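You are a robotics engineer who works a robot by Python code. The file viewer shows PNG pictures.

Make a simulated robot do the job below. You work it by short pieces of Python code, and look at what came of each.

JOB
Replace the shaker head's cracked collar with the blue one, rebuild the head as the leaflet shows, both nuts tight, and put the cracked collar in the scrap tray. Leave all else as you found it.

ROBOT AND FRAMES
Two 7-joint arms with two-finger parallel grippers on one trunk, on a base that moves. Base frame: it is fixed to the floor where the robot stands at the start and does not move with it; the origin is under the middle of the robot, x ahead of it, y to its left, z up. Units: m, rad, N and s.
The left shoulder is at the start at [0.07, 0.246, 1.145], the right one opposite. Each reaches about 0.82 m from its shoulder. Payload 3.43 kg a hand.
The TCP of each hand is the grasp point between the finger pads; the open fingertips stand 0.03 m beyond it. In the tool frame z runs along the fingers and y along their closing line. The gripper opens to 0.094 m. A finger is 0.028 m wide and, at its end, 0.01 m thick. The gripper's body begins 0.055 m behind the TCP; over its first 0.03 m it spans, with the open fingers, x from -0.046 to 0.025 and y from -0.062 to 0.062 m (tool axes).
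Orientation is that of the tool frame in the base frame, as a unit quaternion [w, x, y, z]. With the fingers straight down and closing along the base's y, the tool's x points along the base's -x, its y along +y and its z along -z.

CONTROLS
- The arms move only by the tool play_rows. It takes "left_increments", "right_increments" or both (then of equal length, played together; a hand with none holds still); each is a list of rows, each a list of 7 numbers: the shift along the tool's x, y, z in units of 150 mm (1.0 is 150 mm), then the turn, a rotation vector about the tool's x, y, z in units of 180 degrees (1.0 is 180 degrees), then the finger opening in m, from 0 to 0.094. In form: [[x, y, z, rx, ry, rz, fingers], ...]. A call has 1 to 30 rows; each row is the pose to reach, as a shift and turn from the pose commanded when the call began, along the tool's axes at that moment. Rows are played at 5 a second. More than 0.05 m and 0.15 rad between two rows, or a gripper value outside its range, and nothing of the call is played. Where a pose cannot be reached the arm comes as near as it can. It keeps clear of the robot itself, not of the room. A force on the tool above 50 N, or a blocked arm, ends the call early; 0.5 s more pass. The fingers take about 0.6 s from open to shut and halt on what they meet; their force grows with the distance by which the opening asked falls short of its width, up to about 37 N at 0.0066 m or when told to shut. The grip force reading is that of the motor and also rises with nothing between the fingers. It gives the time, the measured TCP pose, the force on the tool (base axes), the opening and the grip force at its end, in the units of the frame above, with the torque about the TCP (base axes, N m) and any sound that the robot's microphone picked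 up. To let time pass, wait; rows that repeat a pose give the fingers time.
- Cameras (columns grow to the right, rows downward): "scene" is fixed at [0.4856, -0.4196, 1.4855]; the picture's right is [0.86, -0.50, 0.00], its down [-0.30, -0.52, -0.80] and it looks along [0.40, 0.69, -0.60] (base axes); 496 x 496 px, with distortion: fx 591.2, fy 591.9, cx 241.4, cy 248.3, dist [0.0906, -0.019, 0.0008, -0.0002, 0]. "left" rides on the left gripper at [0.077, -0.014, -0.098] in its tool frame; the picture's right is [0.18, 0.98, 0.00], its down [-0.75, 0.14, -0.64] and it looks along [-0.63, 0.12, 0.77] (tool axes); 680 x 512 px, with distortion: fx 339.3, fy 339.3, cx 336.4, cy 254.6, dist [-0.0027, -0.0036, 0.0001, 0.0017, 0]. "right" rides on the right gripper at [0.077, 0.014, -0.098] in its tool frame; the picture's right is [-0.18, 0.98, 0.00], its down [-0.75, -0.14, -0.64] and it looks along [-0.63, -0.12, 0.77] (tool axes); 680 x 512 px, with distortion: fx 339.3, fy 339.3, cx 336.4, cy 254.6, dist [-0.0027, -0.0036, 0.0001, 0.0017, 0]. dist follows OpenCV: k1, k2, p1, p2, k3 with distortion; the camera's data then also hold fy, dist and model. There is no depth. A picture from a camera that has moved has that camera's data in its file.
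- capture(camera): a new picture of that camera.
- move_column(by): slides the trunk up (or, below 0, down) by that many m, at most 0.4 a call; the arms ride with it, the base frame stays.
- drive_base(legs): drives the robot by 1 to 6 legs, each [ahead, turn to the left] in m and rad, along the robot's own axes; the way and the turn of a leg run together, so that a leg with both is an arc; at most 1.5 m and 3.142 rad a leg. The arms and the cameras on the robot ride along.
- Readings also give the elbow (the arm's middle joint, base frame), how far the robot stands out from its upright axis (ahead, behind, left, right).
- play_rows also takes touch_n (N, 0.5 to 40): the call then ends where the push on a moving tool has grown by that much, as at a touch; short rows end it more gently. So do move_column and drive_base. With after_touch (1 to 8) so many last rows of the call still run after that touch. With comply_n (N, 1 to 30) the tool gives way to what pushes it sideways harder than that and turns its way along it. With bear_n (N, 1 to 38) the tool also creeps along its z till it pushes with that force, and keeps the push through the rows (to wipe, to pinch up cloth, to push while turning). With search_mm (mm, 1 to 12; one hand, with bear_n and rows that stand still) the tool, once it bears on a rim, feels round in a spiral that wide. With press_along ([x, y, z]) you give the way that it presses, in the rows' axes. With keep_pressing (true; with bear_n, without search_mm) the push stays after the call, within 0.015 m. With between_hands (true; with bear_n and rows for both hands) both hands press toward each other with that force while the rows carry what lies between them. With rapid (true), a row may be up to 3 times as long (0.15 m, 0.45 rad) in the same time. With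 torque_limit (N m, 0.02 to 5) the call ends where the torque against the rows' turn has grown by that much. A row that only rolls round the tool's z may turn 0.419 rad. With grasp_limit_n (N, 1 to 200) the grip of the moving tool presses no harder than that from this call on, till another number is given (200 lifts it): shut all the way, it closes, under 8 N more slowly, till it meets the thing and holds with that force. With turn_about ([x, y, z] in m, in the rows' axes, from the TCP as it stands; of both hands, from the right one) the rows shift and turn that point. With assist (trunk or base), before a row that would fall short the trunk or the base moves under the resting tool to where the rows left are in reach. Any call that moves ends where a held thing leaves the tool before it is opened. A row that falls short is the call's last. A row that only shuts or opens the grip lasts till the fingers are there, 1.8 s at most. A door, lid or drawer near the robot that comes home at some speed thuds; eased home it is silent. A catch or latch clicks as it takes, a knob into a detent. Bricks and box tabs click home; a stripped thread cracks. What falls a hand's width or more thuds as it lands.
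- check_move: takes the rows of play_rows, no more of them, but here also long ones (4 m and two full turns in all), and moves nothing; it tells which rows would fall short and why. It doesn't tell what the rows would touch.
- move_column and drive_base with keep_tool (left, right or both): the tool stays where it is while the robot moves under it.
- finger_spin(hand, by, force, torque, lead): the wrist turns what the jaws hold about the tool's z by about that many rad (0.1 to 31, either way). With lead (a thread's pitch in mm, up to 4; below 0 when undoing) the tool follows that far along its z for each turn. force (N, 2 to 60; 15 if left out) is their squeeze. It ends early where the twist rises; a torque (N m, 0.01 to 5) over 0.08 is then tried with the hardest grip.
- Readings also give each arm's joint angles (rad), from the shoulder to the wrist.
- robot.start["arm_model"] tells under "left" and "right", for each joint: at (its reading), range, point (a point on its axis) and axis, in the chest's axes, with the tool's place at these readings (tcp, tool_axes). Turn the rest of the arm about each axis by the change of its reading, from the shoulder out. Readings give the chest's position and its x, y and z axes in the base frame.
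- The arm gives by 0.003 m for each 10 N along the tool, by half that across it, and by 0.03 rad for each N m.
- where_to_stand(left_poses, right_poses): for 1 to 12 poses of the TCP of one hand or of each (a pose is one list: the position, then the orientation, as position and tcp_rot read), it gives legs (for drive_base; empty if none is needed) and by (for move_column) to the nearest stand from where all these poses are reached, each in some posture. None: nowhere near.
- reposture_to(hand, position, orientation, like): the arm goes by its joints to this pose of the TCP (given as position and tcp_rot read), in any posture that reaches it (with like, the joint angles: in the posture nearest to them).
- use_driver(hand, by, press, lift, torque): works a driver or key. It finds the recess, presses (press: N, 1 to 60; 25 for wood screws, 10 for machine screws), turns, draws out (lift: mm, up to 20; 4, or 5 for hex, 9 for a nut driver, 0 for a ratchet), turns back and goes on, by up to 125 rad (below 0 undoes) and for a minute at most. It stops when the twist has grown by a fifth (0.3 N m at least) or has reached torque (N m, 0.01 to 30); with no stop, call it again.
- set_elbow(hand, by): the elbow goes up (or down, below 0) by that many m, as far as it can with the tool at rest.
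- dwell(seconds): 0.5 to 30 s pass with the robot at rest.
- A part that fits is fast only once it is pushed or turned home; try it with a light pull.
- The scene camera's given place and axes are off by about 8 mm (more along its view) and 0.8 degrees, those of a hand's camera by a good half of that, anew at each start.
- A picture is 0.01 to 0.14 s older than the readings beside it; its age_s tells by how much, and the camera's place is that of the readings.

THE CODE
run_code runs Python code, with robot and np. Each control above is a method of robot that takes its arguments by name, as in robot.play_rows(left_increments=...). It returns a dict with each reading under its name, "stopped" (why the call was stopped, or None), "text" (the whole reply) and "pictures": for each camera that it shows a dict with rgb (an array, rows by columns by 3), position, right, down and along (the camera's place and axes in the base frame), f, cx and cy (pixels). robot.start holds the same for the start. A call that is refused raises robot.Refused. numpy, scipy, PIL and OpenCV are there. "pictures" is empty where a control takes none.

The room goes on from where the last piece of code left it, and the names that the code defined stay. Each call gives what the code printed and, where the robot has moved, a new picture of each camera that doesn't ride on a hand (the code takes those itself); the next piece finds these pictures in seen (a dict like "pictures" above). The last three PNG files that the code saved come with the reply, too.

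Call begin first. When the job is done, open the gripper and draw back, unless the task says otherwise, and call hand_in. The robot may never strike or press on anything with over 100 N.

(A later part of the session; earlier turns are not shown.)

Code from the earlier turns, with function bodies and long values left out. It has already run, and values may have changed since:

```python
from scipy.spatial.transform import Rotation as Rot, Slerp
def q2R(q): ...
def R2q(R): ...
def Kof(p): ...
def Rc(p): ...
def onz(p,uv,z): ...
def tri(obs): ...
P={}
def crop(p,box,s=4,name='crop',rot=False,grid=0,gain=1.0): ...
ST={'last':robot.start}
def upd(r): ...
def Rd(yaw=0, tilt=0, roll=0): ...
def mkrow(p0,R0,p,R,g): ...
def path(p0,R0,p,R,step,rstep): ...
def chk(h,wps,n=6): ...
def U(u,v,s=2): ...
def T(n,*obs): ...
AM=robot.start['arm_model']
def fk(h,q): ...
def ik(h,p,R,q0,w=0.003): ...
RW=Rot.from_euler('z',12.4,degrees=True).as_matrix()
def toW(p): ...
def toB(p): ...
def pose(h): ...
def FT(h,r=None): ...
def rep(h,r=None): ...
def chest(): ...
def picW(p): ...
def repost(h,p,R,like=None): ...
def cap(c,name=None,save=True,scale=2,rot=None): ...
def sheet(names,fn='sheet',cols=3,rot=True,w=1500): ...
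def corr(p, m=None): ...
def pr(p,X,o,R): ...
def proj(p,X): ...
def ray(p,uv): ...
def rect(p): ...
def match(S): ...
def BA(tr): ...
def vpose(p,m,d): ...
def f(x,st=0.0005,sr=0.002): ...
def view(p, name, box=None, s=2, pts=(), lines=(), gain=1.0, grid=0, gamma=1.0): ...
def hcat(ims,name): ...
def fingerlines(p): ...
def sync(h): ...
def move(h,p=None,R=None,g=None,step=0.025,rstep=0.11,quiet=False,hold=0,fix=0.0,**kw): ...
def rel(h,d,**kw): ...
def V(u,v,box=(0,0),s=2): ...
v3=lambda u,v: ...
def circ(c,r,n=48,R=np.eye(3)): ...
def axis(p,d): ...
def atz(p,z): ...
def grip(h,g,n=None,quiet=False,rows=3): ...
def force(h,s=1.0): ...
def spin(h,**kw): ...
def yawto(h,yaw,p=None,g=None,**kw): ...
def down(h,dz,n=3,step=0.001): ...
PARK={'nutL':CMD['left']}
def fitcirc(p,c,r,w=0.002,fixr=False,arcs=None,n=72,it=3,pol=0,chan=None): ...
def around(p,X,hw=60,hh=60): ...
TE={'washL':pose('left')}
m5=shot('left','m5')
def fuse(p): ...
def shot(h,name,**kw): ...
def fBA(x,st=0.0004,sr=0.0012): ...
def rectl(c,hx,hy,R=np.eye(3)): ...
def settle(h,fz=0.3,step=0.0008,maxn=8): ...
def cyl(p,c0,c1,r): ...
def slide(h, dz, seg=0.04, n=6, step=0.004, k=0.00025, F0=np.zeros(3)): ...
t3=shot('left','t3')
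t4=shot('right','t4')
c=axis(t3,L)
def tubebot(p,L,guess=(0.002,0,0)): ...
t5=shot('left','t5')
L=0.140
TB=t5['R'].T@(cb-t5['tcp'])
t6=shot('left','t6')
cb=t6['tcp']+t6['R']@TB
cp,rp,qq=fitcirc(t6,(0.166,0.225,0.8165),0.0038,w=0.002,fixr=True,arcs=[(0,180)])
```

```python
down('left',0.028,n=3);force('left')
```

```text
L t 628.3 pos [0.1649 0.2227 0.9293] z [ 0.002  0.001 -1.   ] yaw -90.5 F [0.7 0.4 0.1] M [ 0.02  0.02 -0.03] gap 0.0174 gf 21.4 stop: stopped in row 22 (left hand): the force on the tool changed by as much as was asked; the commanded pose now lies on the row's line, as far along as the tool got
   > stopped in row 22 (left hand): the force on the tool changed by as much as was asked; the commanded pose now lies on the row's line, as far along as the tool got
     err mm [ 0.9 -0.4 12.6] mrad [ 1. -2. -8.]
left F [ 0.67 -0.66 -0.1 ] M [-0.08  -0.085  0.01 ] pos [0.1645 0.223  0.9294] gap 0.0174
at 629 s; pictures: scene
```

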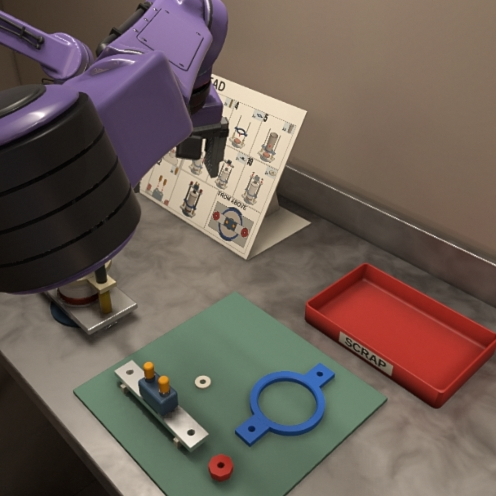

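```python
PARK['tubeL']=pose('left');grip('left',0.035,quiet=True)
rel('left',(0,0,0.07),quiet=True,step=0.01);t7=shot('left','tubeL_park')
move('right',(0.03,-0.33,1.13),Rd(60,20),quiet=True)
move('left',(0.12,0.2,1.13),Rd(-90),quiet=True);move('left',(0.008,-0.072,1.13),Rd(-90),quiet=True);sync('left');move('left',(0.008,-0.072,1.09),Rd(-90),hold=2)
t1=shot('left','t1R');c=atz(t1,1.025);print(ST['last']['left_joint angles'])
ct,rt,qq=fitcirc(t1,(0.008,-0.073,1.025),0.009,w=0.003,fixr=True,arcs=[(150,390)]);print(ct,rt,qq,ct-c)
cr_,rr,qq=fitcirc(t1,(0.008,-0.073,1.054),0.003,w=0.0015);print(cr_,rr,qq,cr_-atz(t1,1.054))
hcat([view(t7,None,(280,200,420,440),s=3,gamma=.7),view(t1,None,around(t1,c,60,60),s=6,lines=[circ(ct,rt),circ(cr_,rr)],pts=[c],gamma=.6)],'a');
```

```text
L t 640.6 pos [ 0.0088 -0.0721  1.0891] z [-0.002 -0.001 -1.   ] yaw -89.9 F [-0.4 -0.3 -0.5] M [-0.   -0.01  0.01] gap 0.0352 gf 0.0 stop: None
     err mm [ 0.8 -0.1 -0.9] mrad [-1.  2.  2.]
[2.26, -0.033, 1.014, 1.553, -0.403, -1.349, 0.01]
[ 0.008  -0.0724  1.025 ] 0.009 0.40816326530612246 [-0.0008  0.0005  0.    ]
[ 0.0073 -0.0726  1.054 ] 0.0030609749277024315 0.5694444444444444 [-0.0015  0.0002  0.    ]
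at 641 s; pictures: scene, a.png
```

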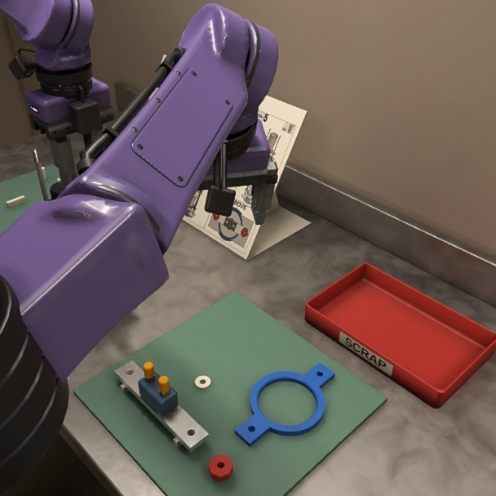

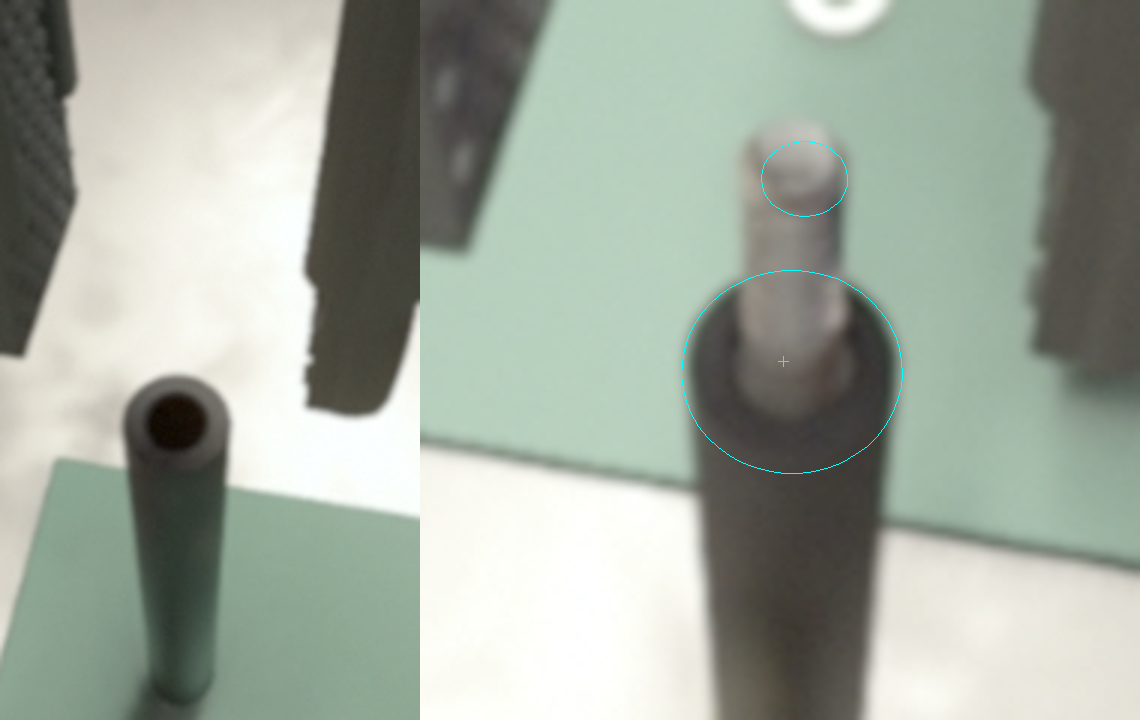

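```python
rel('left',(-0.0008,0.0003,-0.074),touch_n=4,step=0.005,hold=1)
grip('left',0.0,25);F=force('left')
t2=shot('left','tubeR_grip');TE['tubeR']=t2['tcp']
rel('left',np.r_[np.clip(F[:2]*0.00025,-.001,.001),0],quiet=True)
ok=slide('left',0.193);print(ok)
```

```text
L t 644.7 pos [ 0.0082 -0.0714  1.0173] z [-0.002 -0.004 -1.   ] yaw -89.9 F [ 0.8 -0.6 -0.3] M [0.02 0.03 0.  ] gap 0.0352 gf 0.1 stop: None
     err mm [1.  0.3 1.3] mrad [-4.  2.  2.]
L t 646.2 pos [ 0.0081 -0.0714  1.0176] z [-0.002 -0.001 -1.   ] yaw -89.9 F [ 0.  -0.3 -0.2] M [-0.01 -0.02  0.  ] gap 0.0176 gf 21.4 stop: None
left F [ 0.04  0.2  -0.5 ] M [-0.012 -0.008  0.02 ] pos [ 0.008  -0.0715  1.017 ] gap 0.0176
   [ 0.0083 -0.0714  1.0557] [-0.4  0.3  0.1] [ 0.03  0.   -0.01]
   [ 0.0084 -0.0736  1.0956] [ 0.1  2.  -1.3] [ 0.12 -0.04  0.01]
   [ 0.0069 -0.0724  1.1351] [ 1.5  0.3 -0.9] [ 0.02 -0.07 -0.03]
   [ 0.0087 -0.0725  1.1776] [-0.   0.3 -0.6] [-0.02  0.01  0.02]
   [ 0.01   -0.0724  1.2092] [-0.4  0.7 -0.8] [-0.    0.03  0.  ]
True
at 664 s; pictures: scene
```

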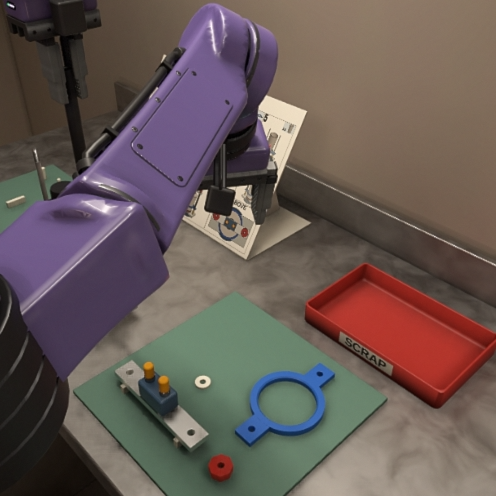

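```python
t3=shot('left','tubeR_up')
move('left',(0.05,-0.05,1.22),quiet=True);move('left',(0.1,0.15,1.21),quiet=True);move('left',(0.1645,0.295,1.15),quiet=True);sync('left');move('left',(0.1645,0.295,1.008),Rd(-90),hold=2)
t5=shot('left','t5');L=0.140;cb,rb,qq=tubebot(t5,L,(0,0,0));TB=t5['R'].T@(cb-t5['tcp']);print(cb,qq,'in tool',TB)
cp,rp,qq=fitcirc(t5,(0.1645,0.2955,0.8165),0.0038,w=0.0025);print(cp,rp,qq,'d',cp-cb)
view(t5,'a',around(t5,cb,50,60),s=6,lines=[circ(cb,.009),circ(cp,rp)],gamma=.7);
```

```text
L t 671.4 pos [0.1632 0.2949 1.007 ] z [ 0.004  0.001 -1.   ] yaw -89.9 F [ 1.2  0.2 -1.5] M [-0.02 -0.02  0.  ] gap 0.0176 gf 21.3 stop: None
     err mm [-1.3 -0.1 -1. ] mrad [ 1. -4.  2.]
[0.1644 0.2942 0.8672] 0.873015873015873 in tool [-0.0009 -0.0001  0.14  ]
[0.1646 0.2944 0.8165] 0.0036801409490705155 0.7361111111111112 d [ 0.0001  0.0002 -0.0507]
at 672 s; pictures: scene, a.png
```

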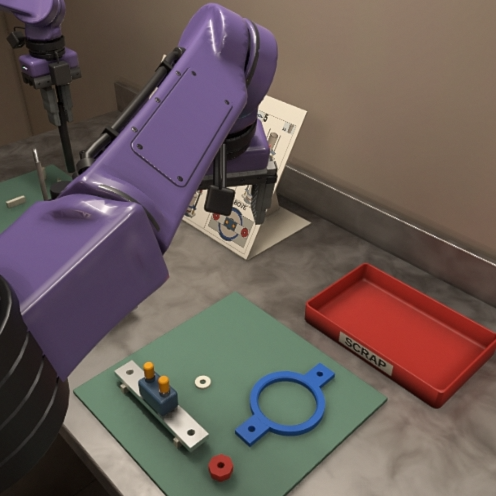

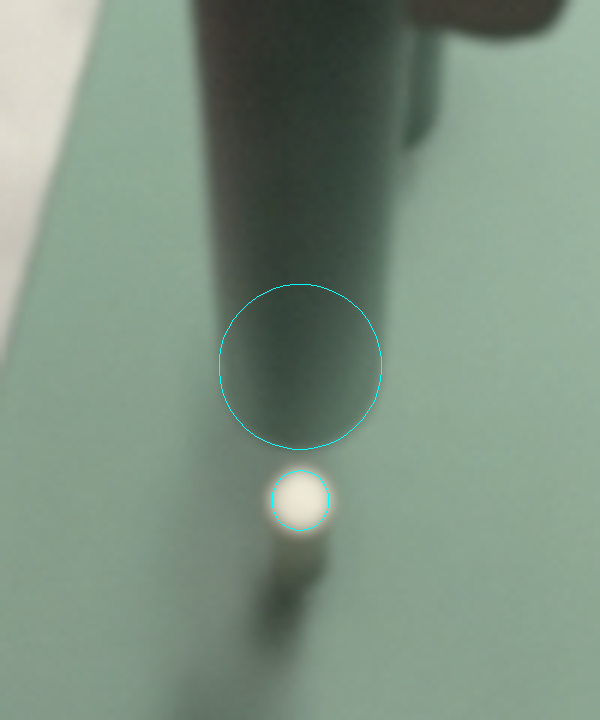

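```python
rel('left',(0,0,-0.044),quiet=True,step=0.005,hold=1)
r=down('left',0.016,n=2.5)
if not r['stopped']: down('left',0.028,n=3)
force('left')
```

```text
L t 677.9 pos [0.1639 0.2959 0.9497] z [ 0.003 -0.    -1.   ] yaw -89.9 F [ 1.8 -0.6  0. ] M [-0.13 -0.21  0.01] gap 0.0176 gf 22.0 stop: None
     err mm [-0.6  0.9  1.7] mrad [-0. -3.  2.]
L t 683.4 pos [0.1647 0.2958 0.9282] z [-0.003  0.003 -1.   ] yaw -89.8 F [0.4 0.4 0.3] M [ 0.01 -0.08  0.  ] gap 0.0176 gf 21.3 stop: stopped in row 25 (left hand): the force on the tool changed by as much as was asked; the commanded pose now lies on the row's line, as far along as the tool got
   > stopped in row 25 (left hand): the force on the tool changed by as much as was asked; the commanded pose now lies on the row's line, as far along as the tool got
     err mm [0.2 0.8 8.2] mrad [3. 3. 3.]
left F [1.33 0.01 0.9 ] M [ 0.019 -0.24   0.01 ] pos [0.1629 0.2961 0.9279] gap 0.0176
at 684 s; pictures: scene
```

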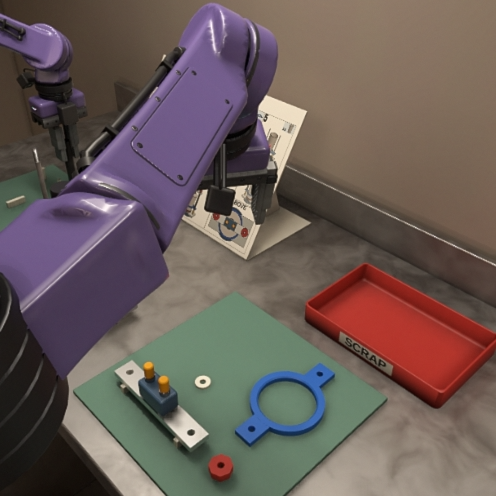

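```python
PARK['tubeR']=pose('left');grip('left',0.035,quiet=True)
rel('left',(0,0,0.08),quiet=True,step=0.01);t7=shot('left','tubeR_park')
move('left',(0.06,0.22,1.1),Rd(-90,20),g=0.094,quiet=True)
move('left',(0.07,0.14,1.0),Rd(-120,45));k1=shot('left','k1')
move('left',(0.07,0.19,1.1),Rd(-110,25),quiet=True)
move('right',(0.06,-0.2,1.08),Rd(100,25),quiet=True)
move('right',(0.075,-0.13,1.0),Rd(125,45));k2=shot('right','k2')
view(t7,'c',(250,150,450,450),s=2)
view(k1,'a',(200,150,500,512),s=3,grid=20,gamma=.8);view(k2,'b',(200,150,500,512),s=3,grid=20,gamma=.8);
```

```text
L t 692.0 pos [0.0696 0.1441 0.9996] z [-0.351 -0.618 -0.703] yaw -119.9 F [0.1 0.4 0.2] M [0.02 0.04 0.  ] gap 0.0936 gf 0.0 stop: None
     err mm [-0.4  4.1 -0.4] mrad [-7. -2.  2.]
R t 698.0 pos [ 0.074  -0.1311  0.998 ] z [-0.411  0.576 -0.707] yaw 125.2 F [-0.  -0.1  0.4] M [-0.01  0.   -0.02] gap 0.0938 gf 0.1 stop: None
     err mm [-1.  -1.1 -2. ] mrad [-3.  5.  4.]
at 698 s; pictures: scene, c.png, a.png, b.png
```

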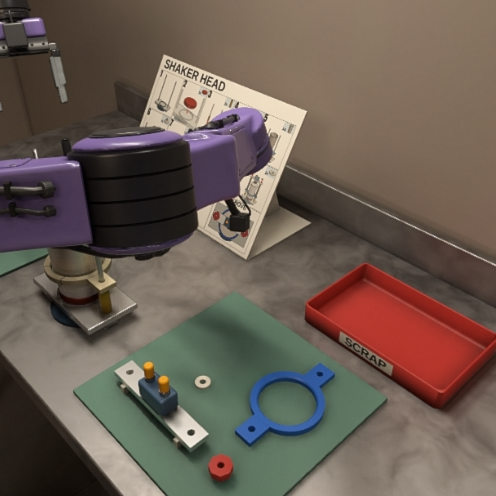

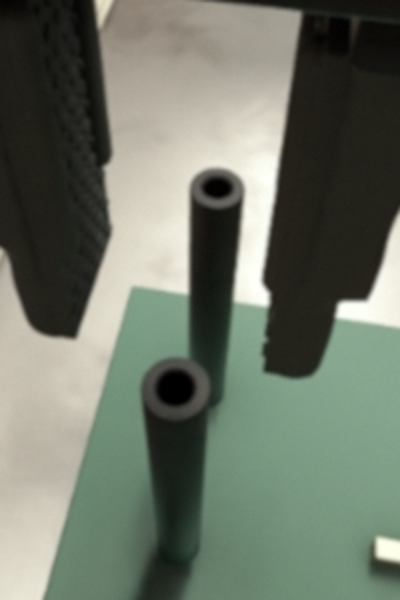

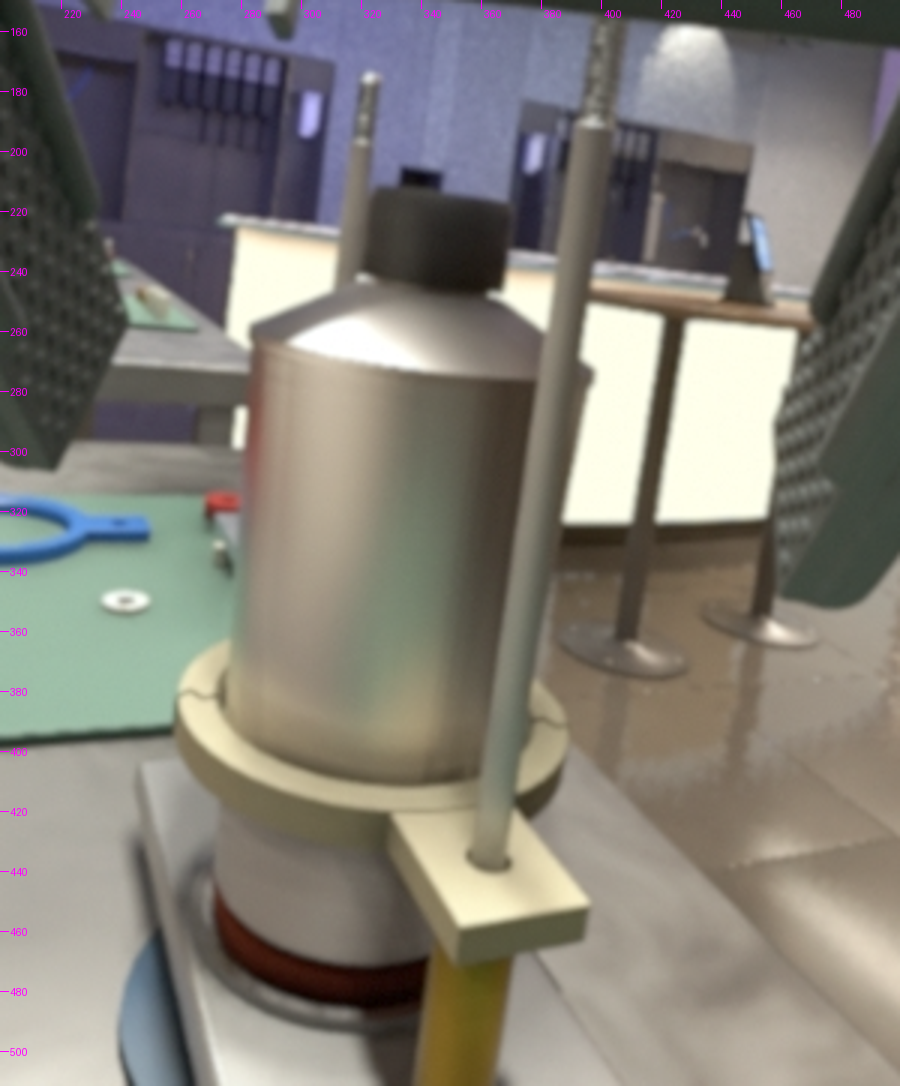

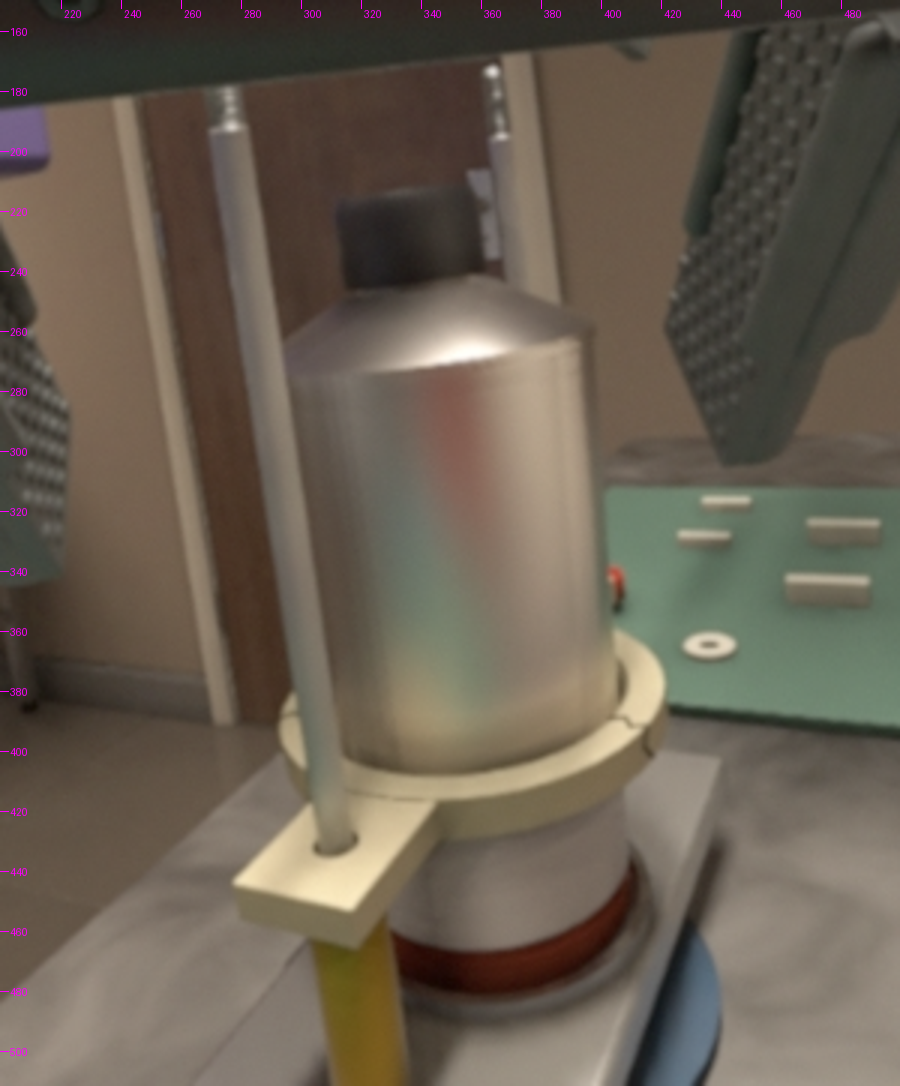

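```python
B=(200,150);v=lambda a,b:V(a,b,B,3)
def ring(n,*obs):
    X,e=tri([(p,tuple((np.array(a)+b)/2)) for p,a,b in obs]);rs=[]
    for p,a,b in obs:
        o,d1=ray(p,a);_,d2=ray(p,b);rs.append(np.linalg.norm(X-o)*np.sin(np.arccos(d1@d2)/2))
    print(n,X,np.array(rs),e);return X
ring('rim',(k1,v(250,332),v(594,375)),(k2,v(278,352),v(595,330)))
ring('captop',(k1,v(370,191),v(513,208)),(k2,v(334,203),v(474,188)))
ring('capbot',(k1,v(360,272),v(504,287)),(k2,v(344,285),v(484,268)))
ring('tinbot',(k1,v(213,875),v(497,915)),(k2,v(352,890),v(632,855)))
ring('collar',(k1,v(177,700),v(569,735)),(k2,v(280,725),v(666,690)))
T('rodLtop',(k2,v(492,66)),(P['t1'],proj(P['t1'],(0.0072,0.0725,1.0565))[0]))
T('rodLtop',(k2,v(492,66)),(P['bar_upL'],V(913-550,445,(240,150),3)))
T('rodRtop',(k1,v(372,73)),(P['t1R'],V(795-420,155,around(P['t1R'],atz(P['t1R'],1.025),60,60)[:2],6)))
T('rodLshoulder',(k1,v(596,121)),(k2,v(501,138)))
T('rodRshoulder',(k1,v(362,140)),(k2,v(229,128)))
print(onz(k1,v(489,861),0.877),onz(k2,v(336,845),0.877))
```

```text
rim [0.0096 0.0043 0.9756] [0.0453 0.0434] [array([-0.2,  0.4]), array([-0.2, -0.4])]
captop [ 0.0081 -0.0005  1.0164] [0.0191 0.0189] [array([-0. ,  0.2]), array([-0. , -0.2])]
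capbot [ 0.0078 -0.0004  0.9947] [0.0194 0.0191] [array([ 0. , -0.1]), array([0. , 0.1])]
tinbot [0.0063 0.0017 0.8191] [0.0404 0.0408] [array([-0.3,  0.2]), array([-0.3, -0.2])]
collar [0.0078 0.     0.8711] [0.0541 0.0542] [array([ 0.1, -0.1]), array([0.1, 0.1])]
rodLtop [0.0073 0.0724 1.0564] [array([ 0.1, -0. ]), array([ 0.1, -0. ])]
rodLtop [0.0073 0.0725 1.0563] [array([-0., -0.]), array([-0.,  0.])]
rodRtop [ 0.0081 -0.0732  1.0559] [array([0.1, 0. ]), array([-0.1, -0.1])]
rodLshoulder [0.0076 0.0721 1.0335] [array([-0. , -1.2]), array([-0. ,  0.7])]
rodRshoulder [ 0.0089 -0.072   1.0335] [array([-0. , -0.2]), array([-0. ,  0.3])]
[0.0076 0.0732 0.877 ] [ 0.01   -0.0737  0.877 ]
at 698 s; pictures: none, as the robot has not moved
```

```python
move('right',(0.06,-0.22,1.08),Rd(90,20),quiet=True)
move('right',(0.10,-0.38,1.0),Rd(45,0),quiet=True)
move('right',(0.11,-0.39,0.92),Rd(0,0));q1=shot('right','q1')
ci,ri,qq=fitcirc(q1,(0.105,-0.395,0.797),0.043,w=0.005,arcs=[(100,260)],n=120);print('inner near',ci,ri,qq)
co,ro,qq=fitcirc(q1,(0.105,-0.395,0.797),0.054,w=0.005,arcs=[(20,90),(270,340)],n=120);print('outer far',co,ro,qq)
view(q1,'a',(200,200,500,500),s=3,lines=[circ(ci,ri),circ(co,ro)],grid=20)
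for n in ['h3','bar_grip','bar_up','h4']:
    p=P[n];print(n,fitcirc(p,(0.0078,-0.0005,0.9755),0.0425,w=0.003,arcs=[(-55,55),(125,235)] if n!='h4' else [(100,260)],n=180))
ims=[]
for p in (k1,k2):
    ims.append(view(p,None,(230,190,440,510),s=3,lines=[circ((0.0078,-0.0005,0.9755),0.0425),circ((0.0078,-0.0005,0.826),0.038),circ((0.0078,-0.0005,0.877),0.043),circ((0.0078,-0.0005,1.0164),0.019)]))
hcat(ims,'b');
```

```text
R t 704.7 pos [ 0.1092 -0.3934  0.9183] z [-0.01  -0.003 -1.   ] yaw 0.0 F [-0.1  0.6  0.3] M [-0.01 -0.01  0.  ] gap 0.0938 gf 0.0 stop: None
     err mm [-0.8 -3.4 -1.7] mrad [-3. 10.  0.]
inner near [ 0.1039 -0.3977  0.797 ] 0.04464009581460553 1.0
outer far [ 0.1038 -0.3976  0.797 ] 0.05429340748694244 0.9583333333333334
h3 (array([ 0.0074, -0.0014,  0.9755]), np.float64(0.046741793682209556), 0.7545454545454545)
bar_grip (array([0.0042, 0.0001, 0.9755]), np.float64(0.043388131543008544), 0.4727272727272727)
bar_up (array([0.0076, 0.0004, 0.9755]), np.float64(0.04692982427907133), 0.7909090909090909)
h4 (array([0.0036, 0.004 , 0.9755]), np.float64(0.040773571161859826), 0.5802469135802469)
at 705 s; pictures: scene, a.png, b.png
```

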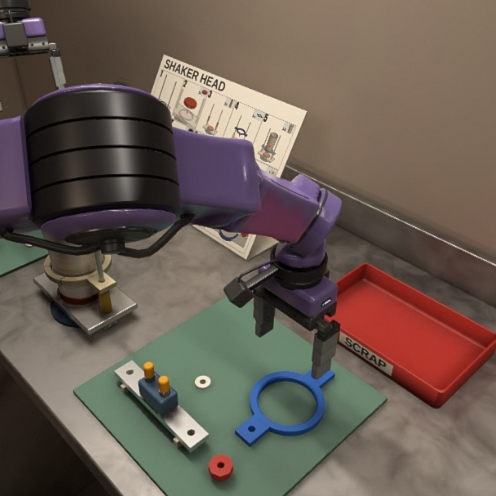

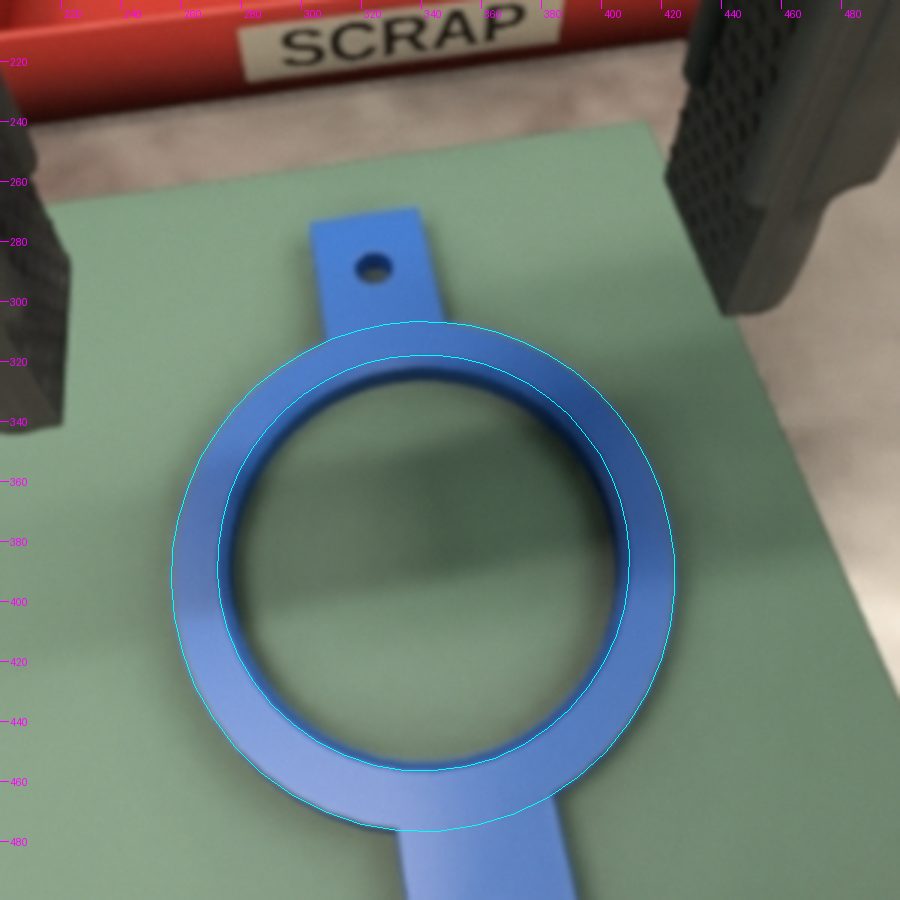

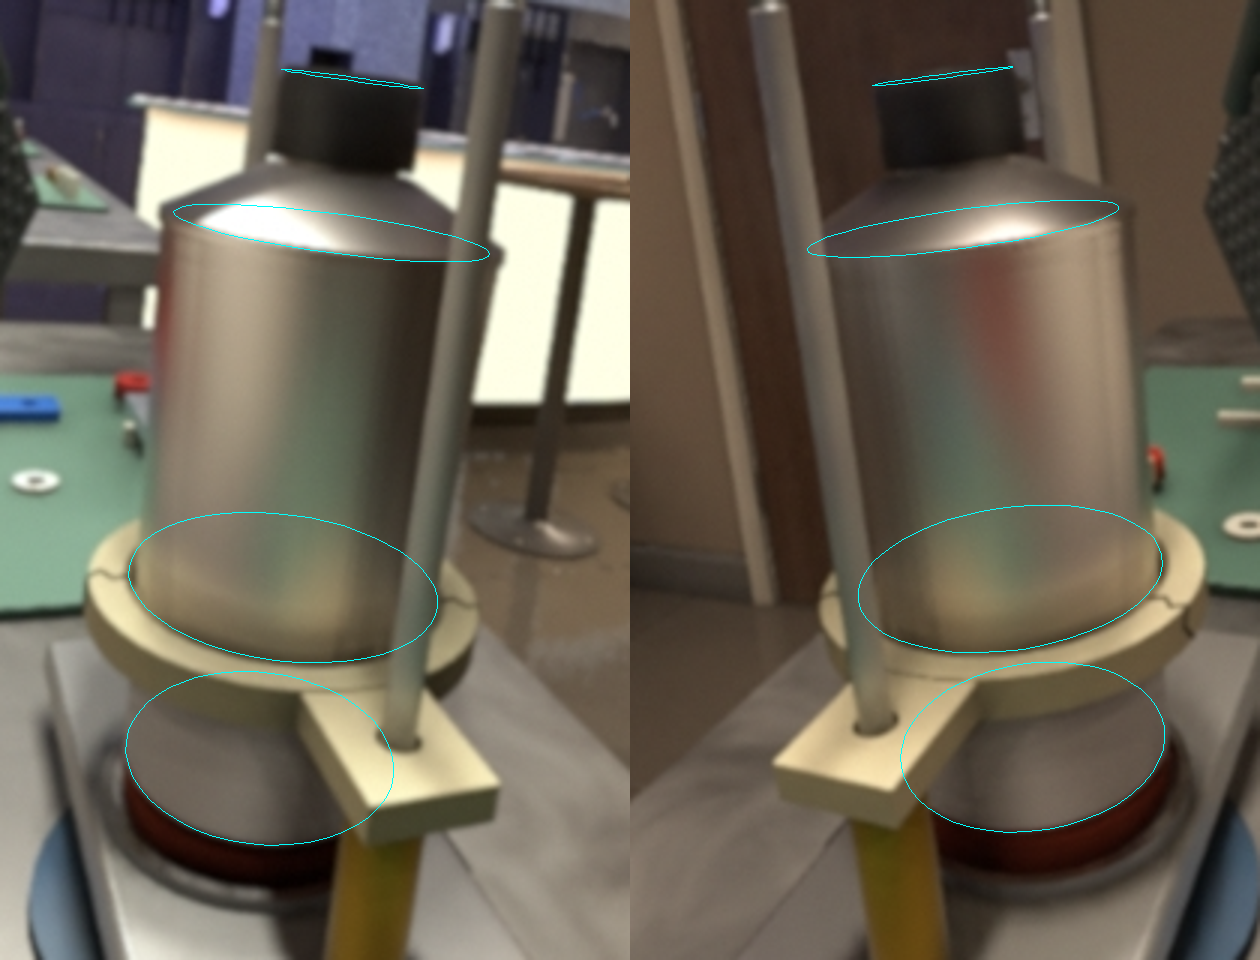

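```python
move('right',(0.08,-0.36,1.05),Rd(30,0),quiet=True)
def Rh(yaw=0,tilt=90,spin=0): return Rd(yaw,tilt)@Rot.from_euler('z',spin,degrees=True).as_matrix()
print(ST['last']['left_joint angles'],chest()[0])
rng=np.random.default_rng(0);rg=np.array(AM['left']['range'])
for sp in (0,180):
  for tp in [(-0.002,0,0.935),(-0.12,0,1.0)]:
    sols=[]
    for k in range(25):
        q0=np.r_[rng.uniform(0.8,2.4),rng.uniform(0.2,1.2),rng.uniform(0,1.5),2.0,rng.uniform(-2.5,2.5,3)]
        q,e,el=ik('left',tp,Rh(0,90,sp),q0)
        if e<2e-4: sols.append((min((q-rg[:,0]).min(),(rg[:,1]-q).min()),q,el))
    sols.sort(key=lambda s:-s[0]);print(sp,tp,len(sols))
    for s_ in sols[:4]: print('   ',round(s_[0],2),s_[1].round(2),s_[2].round(2))
for n,uv in dict(r1a=(810,255),r1b=(781,315),r2a=(982,273),r2b=(966,345),r3a=(605,390),r3b=(560,466),r4a=(755,421),r4b=(719,503)).items(): print(n,onz(m5,V(uv[0]-480,uv[1],(0,130),1.5),0.80 if n<'r3' else 0.793))
```

```text
[2.107, 0.899, 1.012, 1.716, -0.393, -1.52, -0.883] [-0.425   0.0009  1.2288]
0 (-0.002, 0, 0.935) 15
    0.63 [ 0.54  0.39  1.54  1.88 -1.65  1.88 -2.09] [-0.21  0.33  0.99]
    0.63 [ 0.47  0.39  1.61  1.88 -1.66  1.81 -2.08] [-0.23  0.33  0.98]
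    0.63 [ 0.77  0.37  1.33  1.88 -1.6   2.11 -2.1 ] [-0.17  0.32  1.02]
    0.6 [ 0.92  0.32  1.18  1.88 -1.56  2.26 -2.1 ] [-0.14  0.31  1.05]
0 (-0.12, 0, 1.0) 10
    0.32 [-0.17  0.36  1.83  2.19 -2.04  1.57 -2.28] [-0.39  0.32  0.95]
    0.32 [-0.05  0.38  1.75  2.19  2.14 -1.69  1.84] [-0.36  0.33  0.95]
    0.32 [-0.13  0.36  1.81  2.19  2.06 -1.6   1.8 ] [-0.39  0.32  0.95]
    0.32 [-0.11  0.37  1.79  2.19  2.08 -1.63  1.81] [-0.38  0.32  0.95]
180 (-0.002, 0, 0.935) 19
    0.63 [ 0.42  0.39  1.65  1.88 -1.67  1.77  1.06] [-0.24  0.33  0.98]
    0.63 [ 0.55  0.39  1.53  1.88 -1.64  1.9   1.05] [-0.21  0.33  0.99]
    0.53 [ 0.99  0.29  1.12  1.88 -1.54  2.33  1.04] [-0.12  0.3   1.06]
    0.47 [-0.06  0.25  2.1   1.88  2.03 -1.25 -1.3 ] [-0.36  0.29  0.94]
180 (-0.12, 0, 1.0) 11
    0.32 [-0.1   0.37  1.78  2.19  2.09 -1.64 -1.32] [-0.38  0.33  0.95]
    0.32 [-0.49  0.23  2.05  2.19  1.68 -1.2  -1.45] [-0.48  0.29  0.97]
    0.32 [-0.15  0.36  1.82  2.19  2.04 -1.58 -1.35] [-0.39  0.32  0.95]
    0.32 [ 0.12  0.4   1.62  2.19  2.33 -1.89 -1.19] [-0.32  0.33  0.95]
r1a [0.0766 0.3726 0.8   ]
r1b [0.043  0.3721 0.8   ]
r2a [0.0827 0.2848 0.8   ]
r2b [0.045  0.2843 0.8   ]
r3a [-0.0017  0.4349  0.793 ]
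r3b [-0.0317  0.4326  0.793 ]
r4a [-0.0012  0.3647  0.793 ]
r4b [-0.0313  0.3638  0.793 ]
at 707 s; pictures: scene
```

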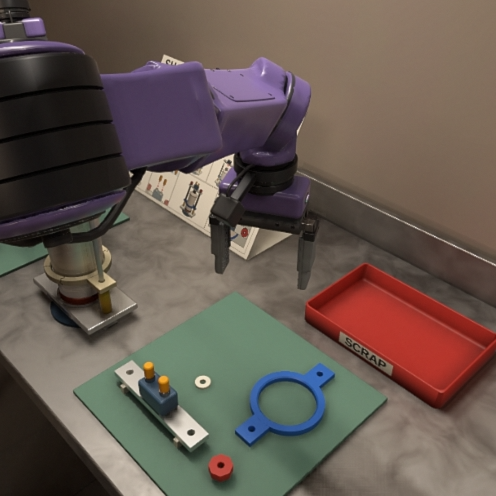

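```python
for sp in (0,180):
    for tp in [(-0.002,0,0.935),(-0.08,0,0.935),(-0.08,0,1.005),(-0.08,0.15,1.005)]:
        r=robot.where_to_stand(left_poses=[[float(v) for v in toB(tp)]+R2q(RW@Rh(0,90,sp))]);print(sp,tp,r['text'].replace('\n',' '))
chk('left',[((0.0,0.3,1.1),Rd(-30,20)),((0.0,0.3,1.05),Rd(-20,55)),((0.0,0.25,1.0),Rh(-20,90,0)),((-0.08,0.15,0.95),Rh(0,90,0)),((-0.08,0.0,0.935),Rh(0,90,0)),((-0.002,0.0,0.935),Rh(0,90,0)),((-0.002,0.0,1.005),Rh(0,90,0))])
```

```text
0 (-0.002, 0, 0.935) legs: [] by: 0.0
0 (-0.08, 0, 0.935) legs: [] by: 0.0
0 (-0.08, 0, 1.005) legs: [] by: 0.0
0 (-0.08, 0.15, 1.005) legs: [] by: 0.0
180 (-0.002, 0, 0.935) legs: [] by: 0.0
180 (-0.08, 0, 0.935) legs: [] by: 0.0
180 (-0.08, 0, 1.005) legs: [] by: 0.0
180 (-0.08, 0.15, 1.005) legs: [] by: 0.0
left hand would fall short: row 2, 3, 4, 5, 6, 7 (row 2: joint 4 at its end (1 is at the shoulder); short by 0.011 m and 0.14 rad; another posture of the arm reaches the last pose; with assist the robot looks for a place from which the rows are in reach)
at 707 s; pictures: scene
```

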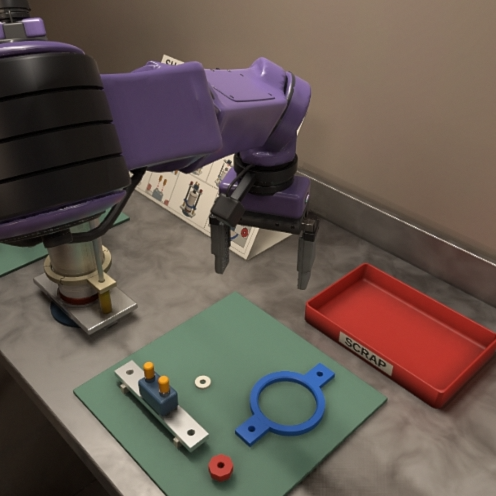

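```python
move('left',(0.06,0.3,1.15),Rd(-50,10),quiet=True);move('left',(0.08,0.38,1.17),Rd(0,15))
qa=np.array(ST['last']['left_joint angles']);print(qa)
tp=(0.15,0.38,1.13)
def simpath(h,qa,qb):
    c,C=chest()
    for t in np.linspace(0,1,7):
        a,A,pts=fk(h,qa+(qb-qa)*t);print('  tcp',(C@a+c).round(2),'z',(C@A[:,2]).round(2),'cam',(C@(a+A@[.09,0,-.098])+c).round(2),'el',(C@pts[3]+c).round(2))
for q0 in ([1.0,0.6,1.3,2.0,-1.6,1.9,1.05],[1.0,0.9,1.3,2.0,-1.6,1.5,1.05],[0.8,0.5,1.5,2.1,2.1,-1.6,-1.3]):
    qb,e,el=ik('left',tp,Rh(0,90,180),np.array(q0));print(qb.round(2),e);simpath('left',qa,qb)
```

```text
L t 711.8 pos [0.0767 0.3817 1.1702] z [ 0.265 -0.    -0.964] yaw -0.5 F [-0.3  0.7  0.1] M [-0.01  0.    0.  ] gap 0.0936 gf 0.1 stop: None
     err mm [-3.3  1.7  0.2] mrad [ 2. -7. -8.]
[ 2.721  1.176  0.588  1.847 -0.826 -1.627  0.965]
[ 1.27  1.55  1.57  2.13 -0.71  0.74  1.81] 0.00013448537551854952
  tcp [0.08 0.38 1.17] z [ 0.26  0.   -0.96] cam [-0.03  0.38  1.24] el [-0.28  0.51  1.33]
  tcp [0.1  0.3  1.14] z [ 0.34 -0.36 -0.87] cam [-0.02  0.31  1.2 ] el [-0.27  0.51  1.3 ]
  tcp [0.11 0.25 1.13] z [ 0.45 -0.61 -0.65] cam [-0.    0.25  1.2 ] el [-0.27  0.52  1.28]
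  tcp [0.13 0.23 1.14] z [ 0.61 -0.69 -0.39] cam [0.02 0.23 1.21] el [-0.27  0.53  1.25]
  tcp [0.15 0.26 1.15] z [ 0.79 -0.58 -0.17] cam [0.05 0.26 1.23] el [-0.29  0.53  1.23]
  tcp [0.16 0.31 1.15] z [ 0.94 -0.33 -0.04] cam [0.06 0.31 1.23] el [-0.3   0.53  1.22]
  tcp [0.15 0.38 1.13] z [1. 0. 0.] cam [0.05 0.38 1.22] el [-0.32  0.54  1.22]
[ 1.27  1.55  1.57  2.13 -0.71  0.74  1.81] 0.00010467613565275811
  tcp [0.08 0.38 1.17] z [ 0.26  0.   -0.96] cam [-0.03  0.38  1.24] el [-0.28  0.51  1.33]
  tcp [0.1  0.3  1.14] z [ 0.34 -0.36 -0.87] cam [-0.02  0.31  1.2 ] el [-0.27  0.51  1.3 ]
  tcp [0.11 0.25 1.13] z [ 0.45 -0.61 -0.65] cam [-0.    0.25  1.2 ] el [-0.27  0.52  1.28]
  tcp [0.13 0.23 1.14] z [ 0.61 -0.69 -0.39] cam [0.02 0.23 1.21] el [-0.27  0.53  1.25]
  tcp [0.15 0.26 1.15] z [ 0.79 -0.58 -0.17] cam [0.05 0.26 1.23] el [-0.29  0.53  1.23]
  tcp [0.16 0.31 1.15] z [ 0.94 -0.33 -0.04] cam [0.06 0.31 1.23] el [-0.3   0.53  1.22]
  tcp [0.15 0.38 1.13] z [1. 0. 0.] cam [0.05 0.38 1.22] el [-0.32  0.54  1.22]
[ 1.07  1.55  1.77  2.13  2.81 -0.74 -0.95] 7.941927308904e-05
  tcp [0.08 0.38 1.17] z [ 0.26  0.   -0.96] cam [-0.03  0.38  1.24] el [-0.28  0.51  1.33]
  tcp [0.03 0.24 1.16] z [-0.05 -0.66 -0.75] cam [-0.06  0.32  1.23] el [-0.27  0.51  1.3 ]
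  tcp [0.   0.17 1.23] z [-0.15 -0.98 -0.14] cam [-0.07  0.28  1.24] el [-0.26  0.52  1.27]
  tcp [0.04 0.19 1.3 ] z [ 0.09 -0.89  0.45] cam [-0.06  0.27  1.27] el [-0.27  0.53  1.25]
  tcp [0.1  0.26 1.31] z [ 0.51 -0.54  0.67] cam [-0.03  0.3   1.29] el [-0.29  0.53  1.23]
  tcp [0.15 0.34 1.24] z [ 0.87 -0.18  0.45] cam [0.02 0.34 1.27] el [-0.31  0.53  1.22]
  tcp [0.15 0.38 1.13] z [1. 0. 0.] cam [0.05 0.38 1.22] el [-0.32  0.54  1.22]
at 712 s; pictures: scene
```

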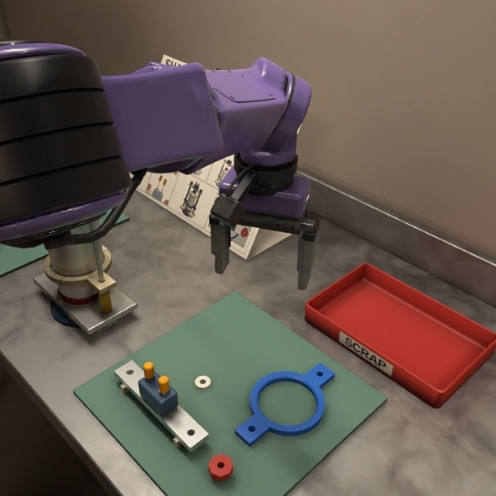

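```python
tp=(0.15,0.33,1.13)
qb,e,el=ik('left',tp,Rh(0,90,180),np.array([1.27,1.2,1.57,2.13,-0.9,0.9,1.6]));print(qb,e,el)
repost('left',tp,Rh(0,90,180),qb);sync('left');print(toW(ST['last']['left_elbow']))
RH=Rh(0,90,180)
chk('left',[((0.06,0.24,1.05),RH),((-0.03,0.17,0.98),RH),((-0.085,0.13,0.95),RH),((-0.085,0.0,0.935),RH),((-0.002,0.0,0.935),RH),((-0.002,0.0,1.005),RH),((-0.075,0.0,1.005),RH),((-0.075,0.13,1.0),RH)])
```

```text
[ 1.271   1.4547  1.5686  2.1879 -0.6762  0.9114  1.6498] 1.964389674076104e-05 [-0.2962  0.5317  1.2099]
L t 715.1 pos [0.1495 0.3299 1.1298] z [ 1.     0.002 -0.002] yaw -179.9 F [-0.6  0.3 -0.2] M [-0.01  0.02 -0.01] gap 0.0936 gf 0.0 stop: None
[1.628, 1.45, 1.211, 2.192, -0.667, 0.925, 1.679]
[-0.2974  0.53    1.216 ]
every row is in reach
at 715 s; pictures: scene
```

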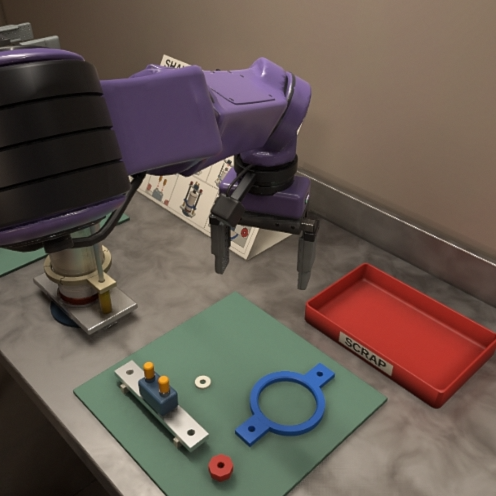

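```python
move('left',(0.06,0.25,1.06),RH,quiet=True);move('left',(-0.04,0.19,0.99),quiet=True);print(toW(ST['last']['left_elbow']))
move('left',(-0.085,0.14,0.96),quiet=True);move('left',(-0.085,0.0,0.937),step=0.015);print(ST['last']['left_joint angles'],toW(ST['last']['left_elbow']),chest()[0])
move('right',(0.02,-0.22,1.05),Rd(80,25),quiet=True);move('right',(0.0,-0.17,0.98),Rd(90,40))
e1=shot('left','e1');e2=shot('right','e2')
def view0(p,name,**kw):
    im=view(p,None,**kw).rotate(180)
    if name: im.save(name+'.png')
    return im
cs=np.array([0.0078,-0.0005,0])
hcat([view0(e1,None,box=(130,100,560,512),s=1.8,lines=[circ(cs+[0,0,.9755],.0465)],gamma=.8),view(e2,None,(130,130,500,512),s=2,gamma=.8)],'a');
```

```text
[-0.2208  0.4924  1.1391]
L t 722.3 pos [-0.0842 -0.0001  0.9334] z [ 1.    -0.002  0.006] yaw 179.9 F [-0.4 -0.1 -0.5] M [-0.02 -0.02 -0.02] gap 0.0936 gf 0.1 stop: None
     err mm [ 0.8 -0.1 -3.6] mrad [ 4. -6. -2.]
[0.651, 0.351, 1.239, 1.99, -1.922, 2.37, 0.792] [-0.1942  0.3202  0.9961] [-0.426   0.0006  1.2253]
R t 726.3 pos [-0.0012 -0.1707  0.9797] z [-0.003  0.64  -0.768] yaw 89.7 F [-0.3 -0.1 -0.3] M [0. 0. 0.] gap 0.0938 gf 0.0 stop: None
     err mm [-1.2 -0.7 -0.3] mrad [-3.  8. -5.]
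at 727 s; pictures: scene, a.png
```

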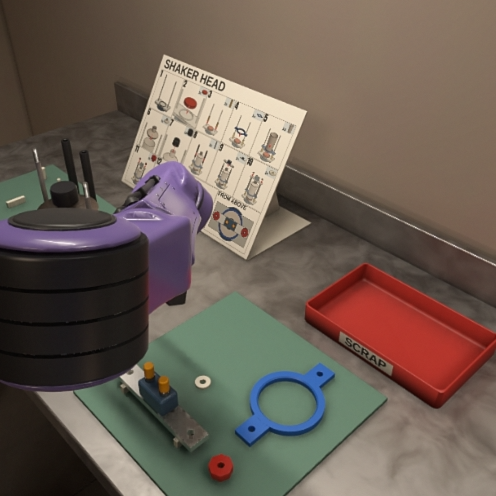

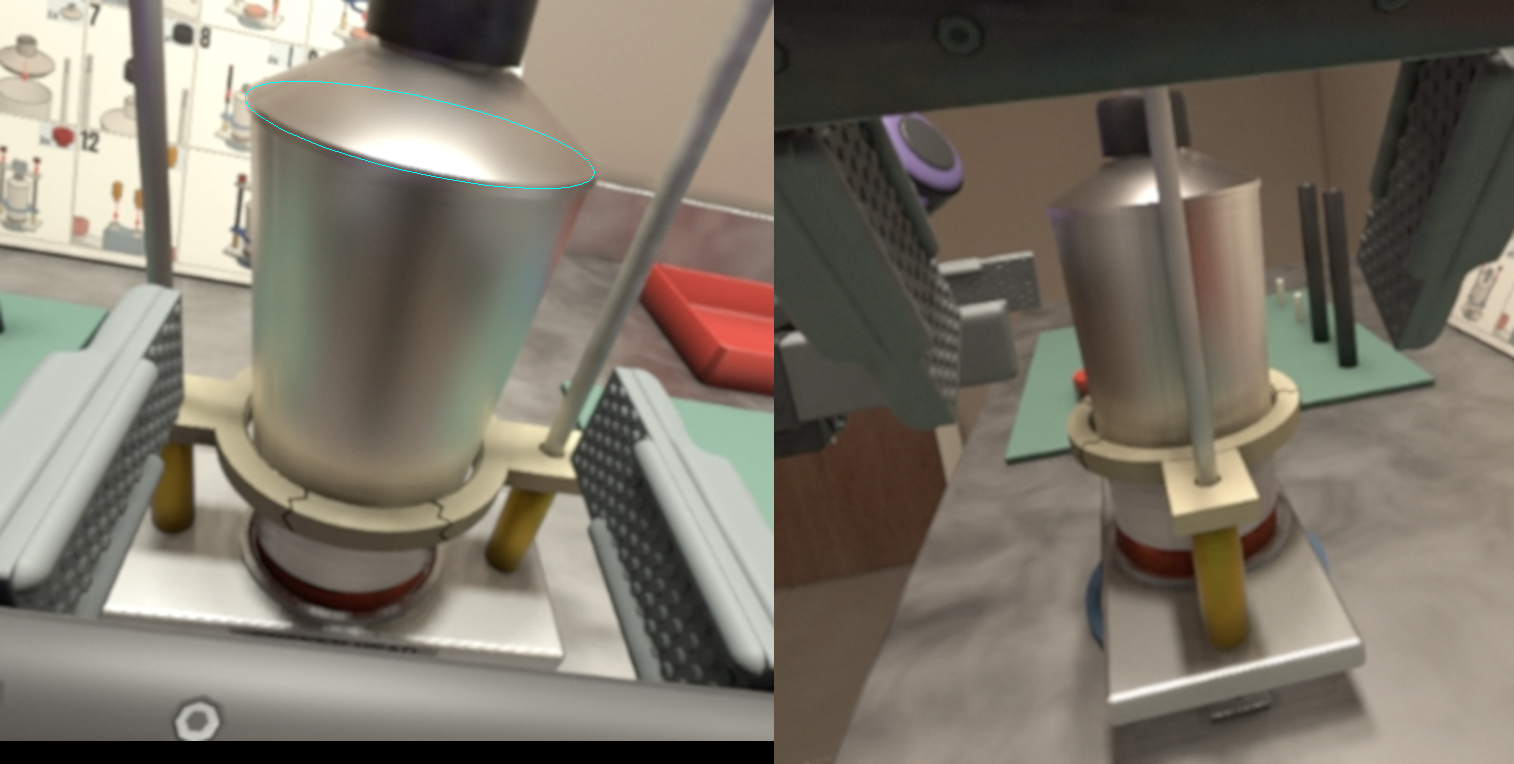

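```python
view0(e1,'b',box=(220,260,450,480),s=4,lines=[circ(cs+[0,0,z],r) for z,r in ((.95,.044),(.92,.0425),(.89,.041))],gamma=.8)
r=rel('left',(0.05,-0.0005,0),touch_n=3,step=0.004,quiet=True)
if not r['stopped']: r=rel('left',(0.036,0,0),touch_n=3,step=0.002,hold=1)
e1=shot('left','e1b');e2=shot('right','e2b')
hcat([view0(e1,None,box=(100,100,580,512),s=1.6,gamma=.8),view(e2,None,(130,130,500,512),s=2,gamma=.8)],'a');
```

```text
L t 734.6 pos [ 0.0017 -0.0004  0.9351] z [ 1.    -0.001  0.006] yaw 179.9 F [ 0.2 -0.  -0.2] M [ 0.    0.02 -0.02] gap 0.0936 gf 0.1 stop: None
     err mm [ 0.7  0.1 -1.9] mrad [ 5. -6. -1.]
at 736 s; pictures: scene, b.png, a.png
```

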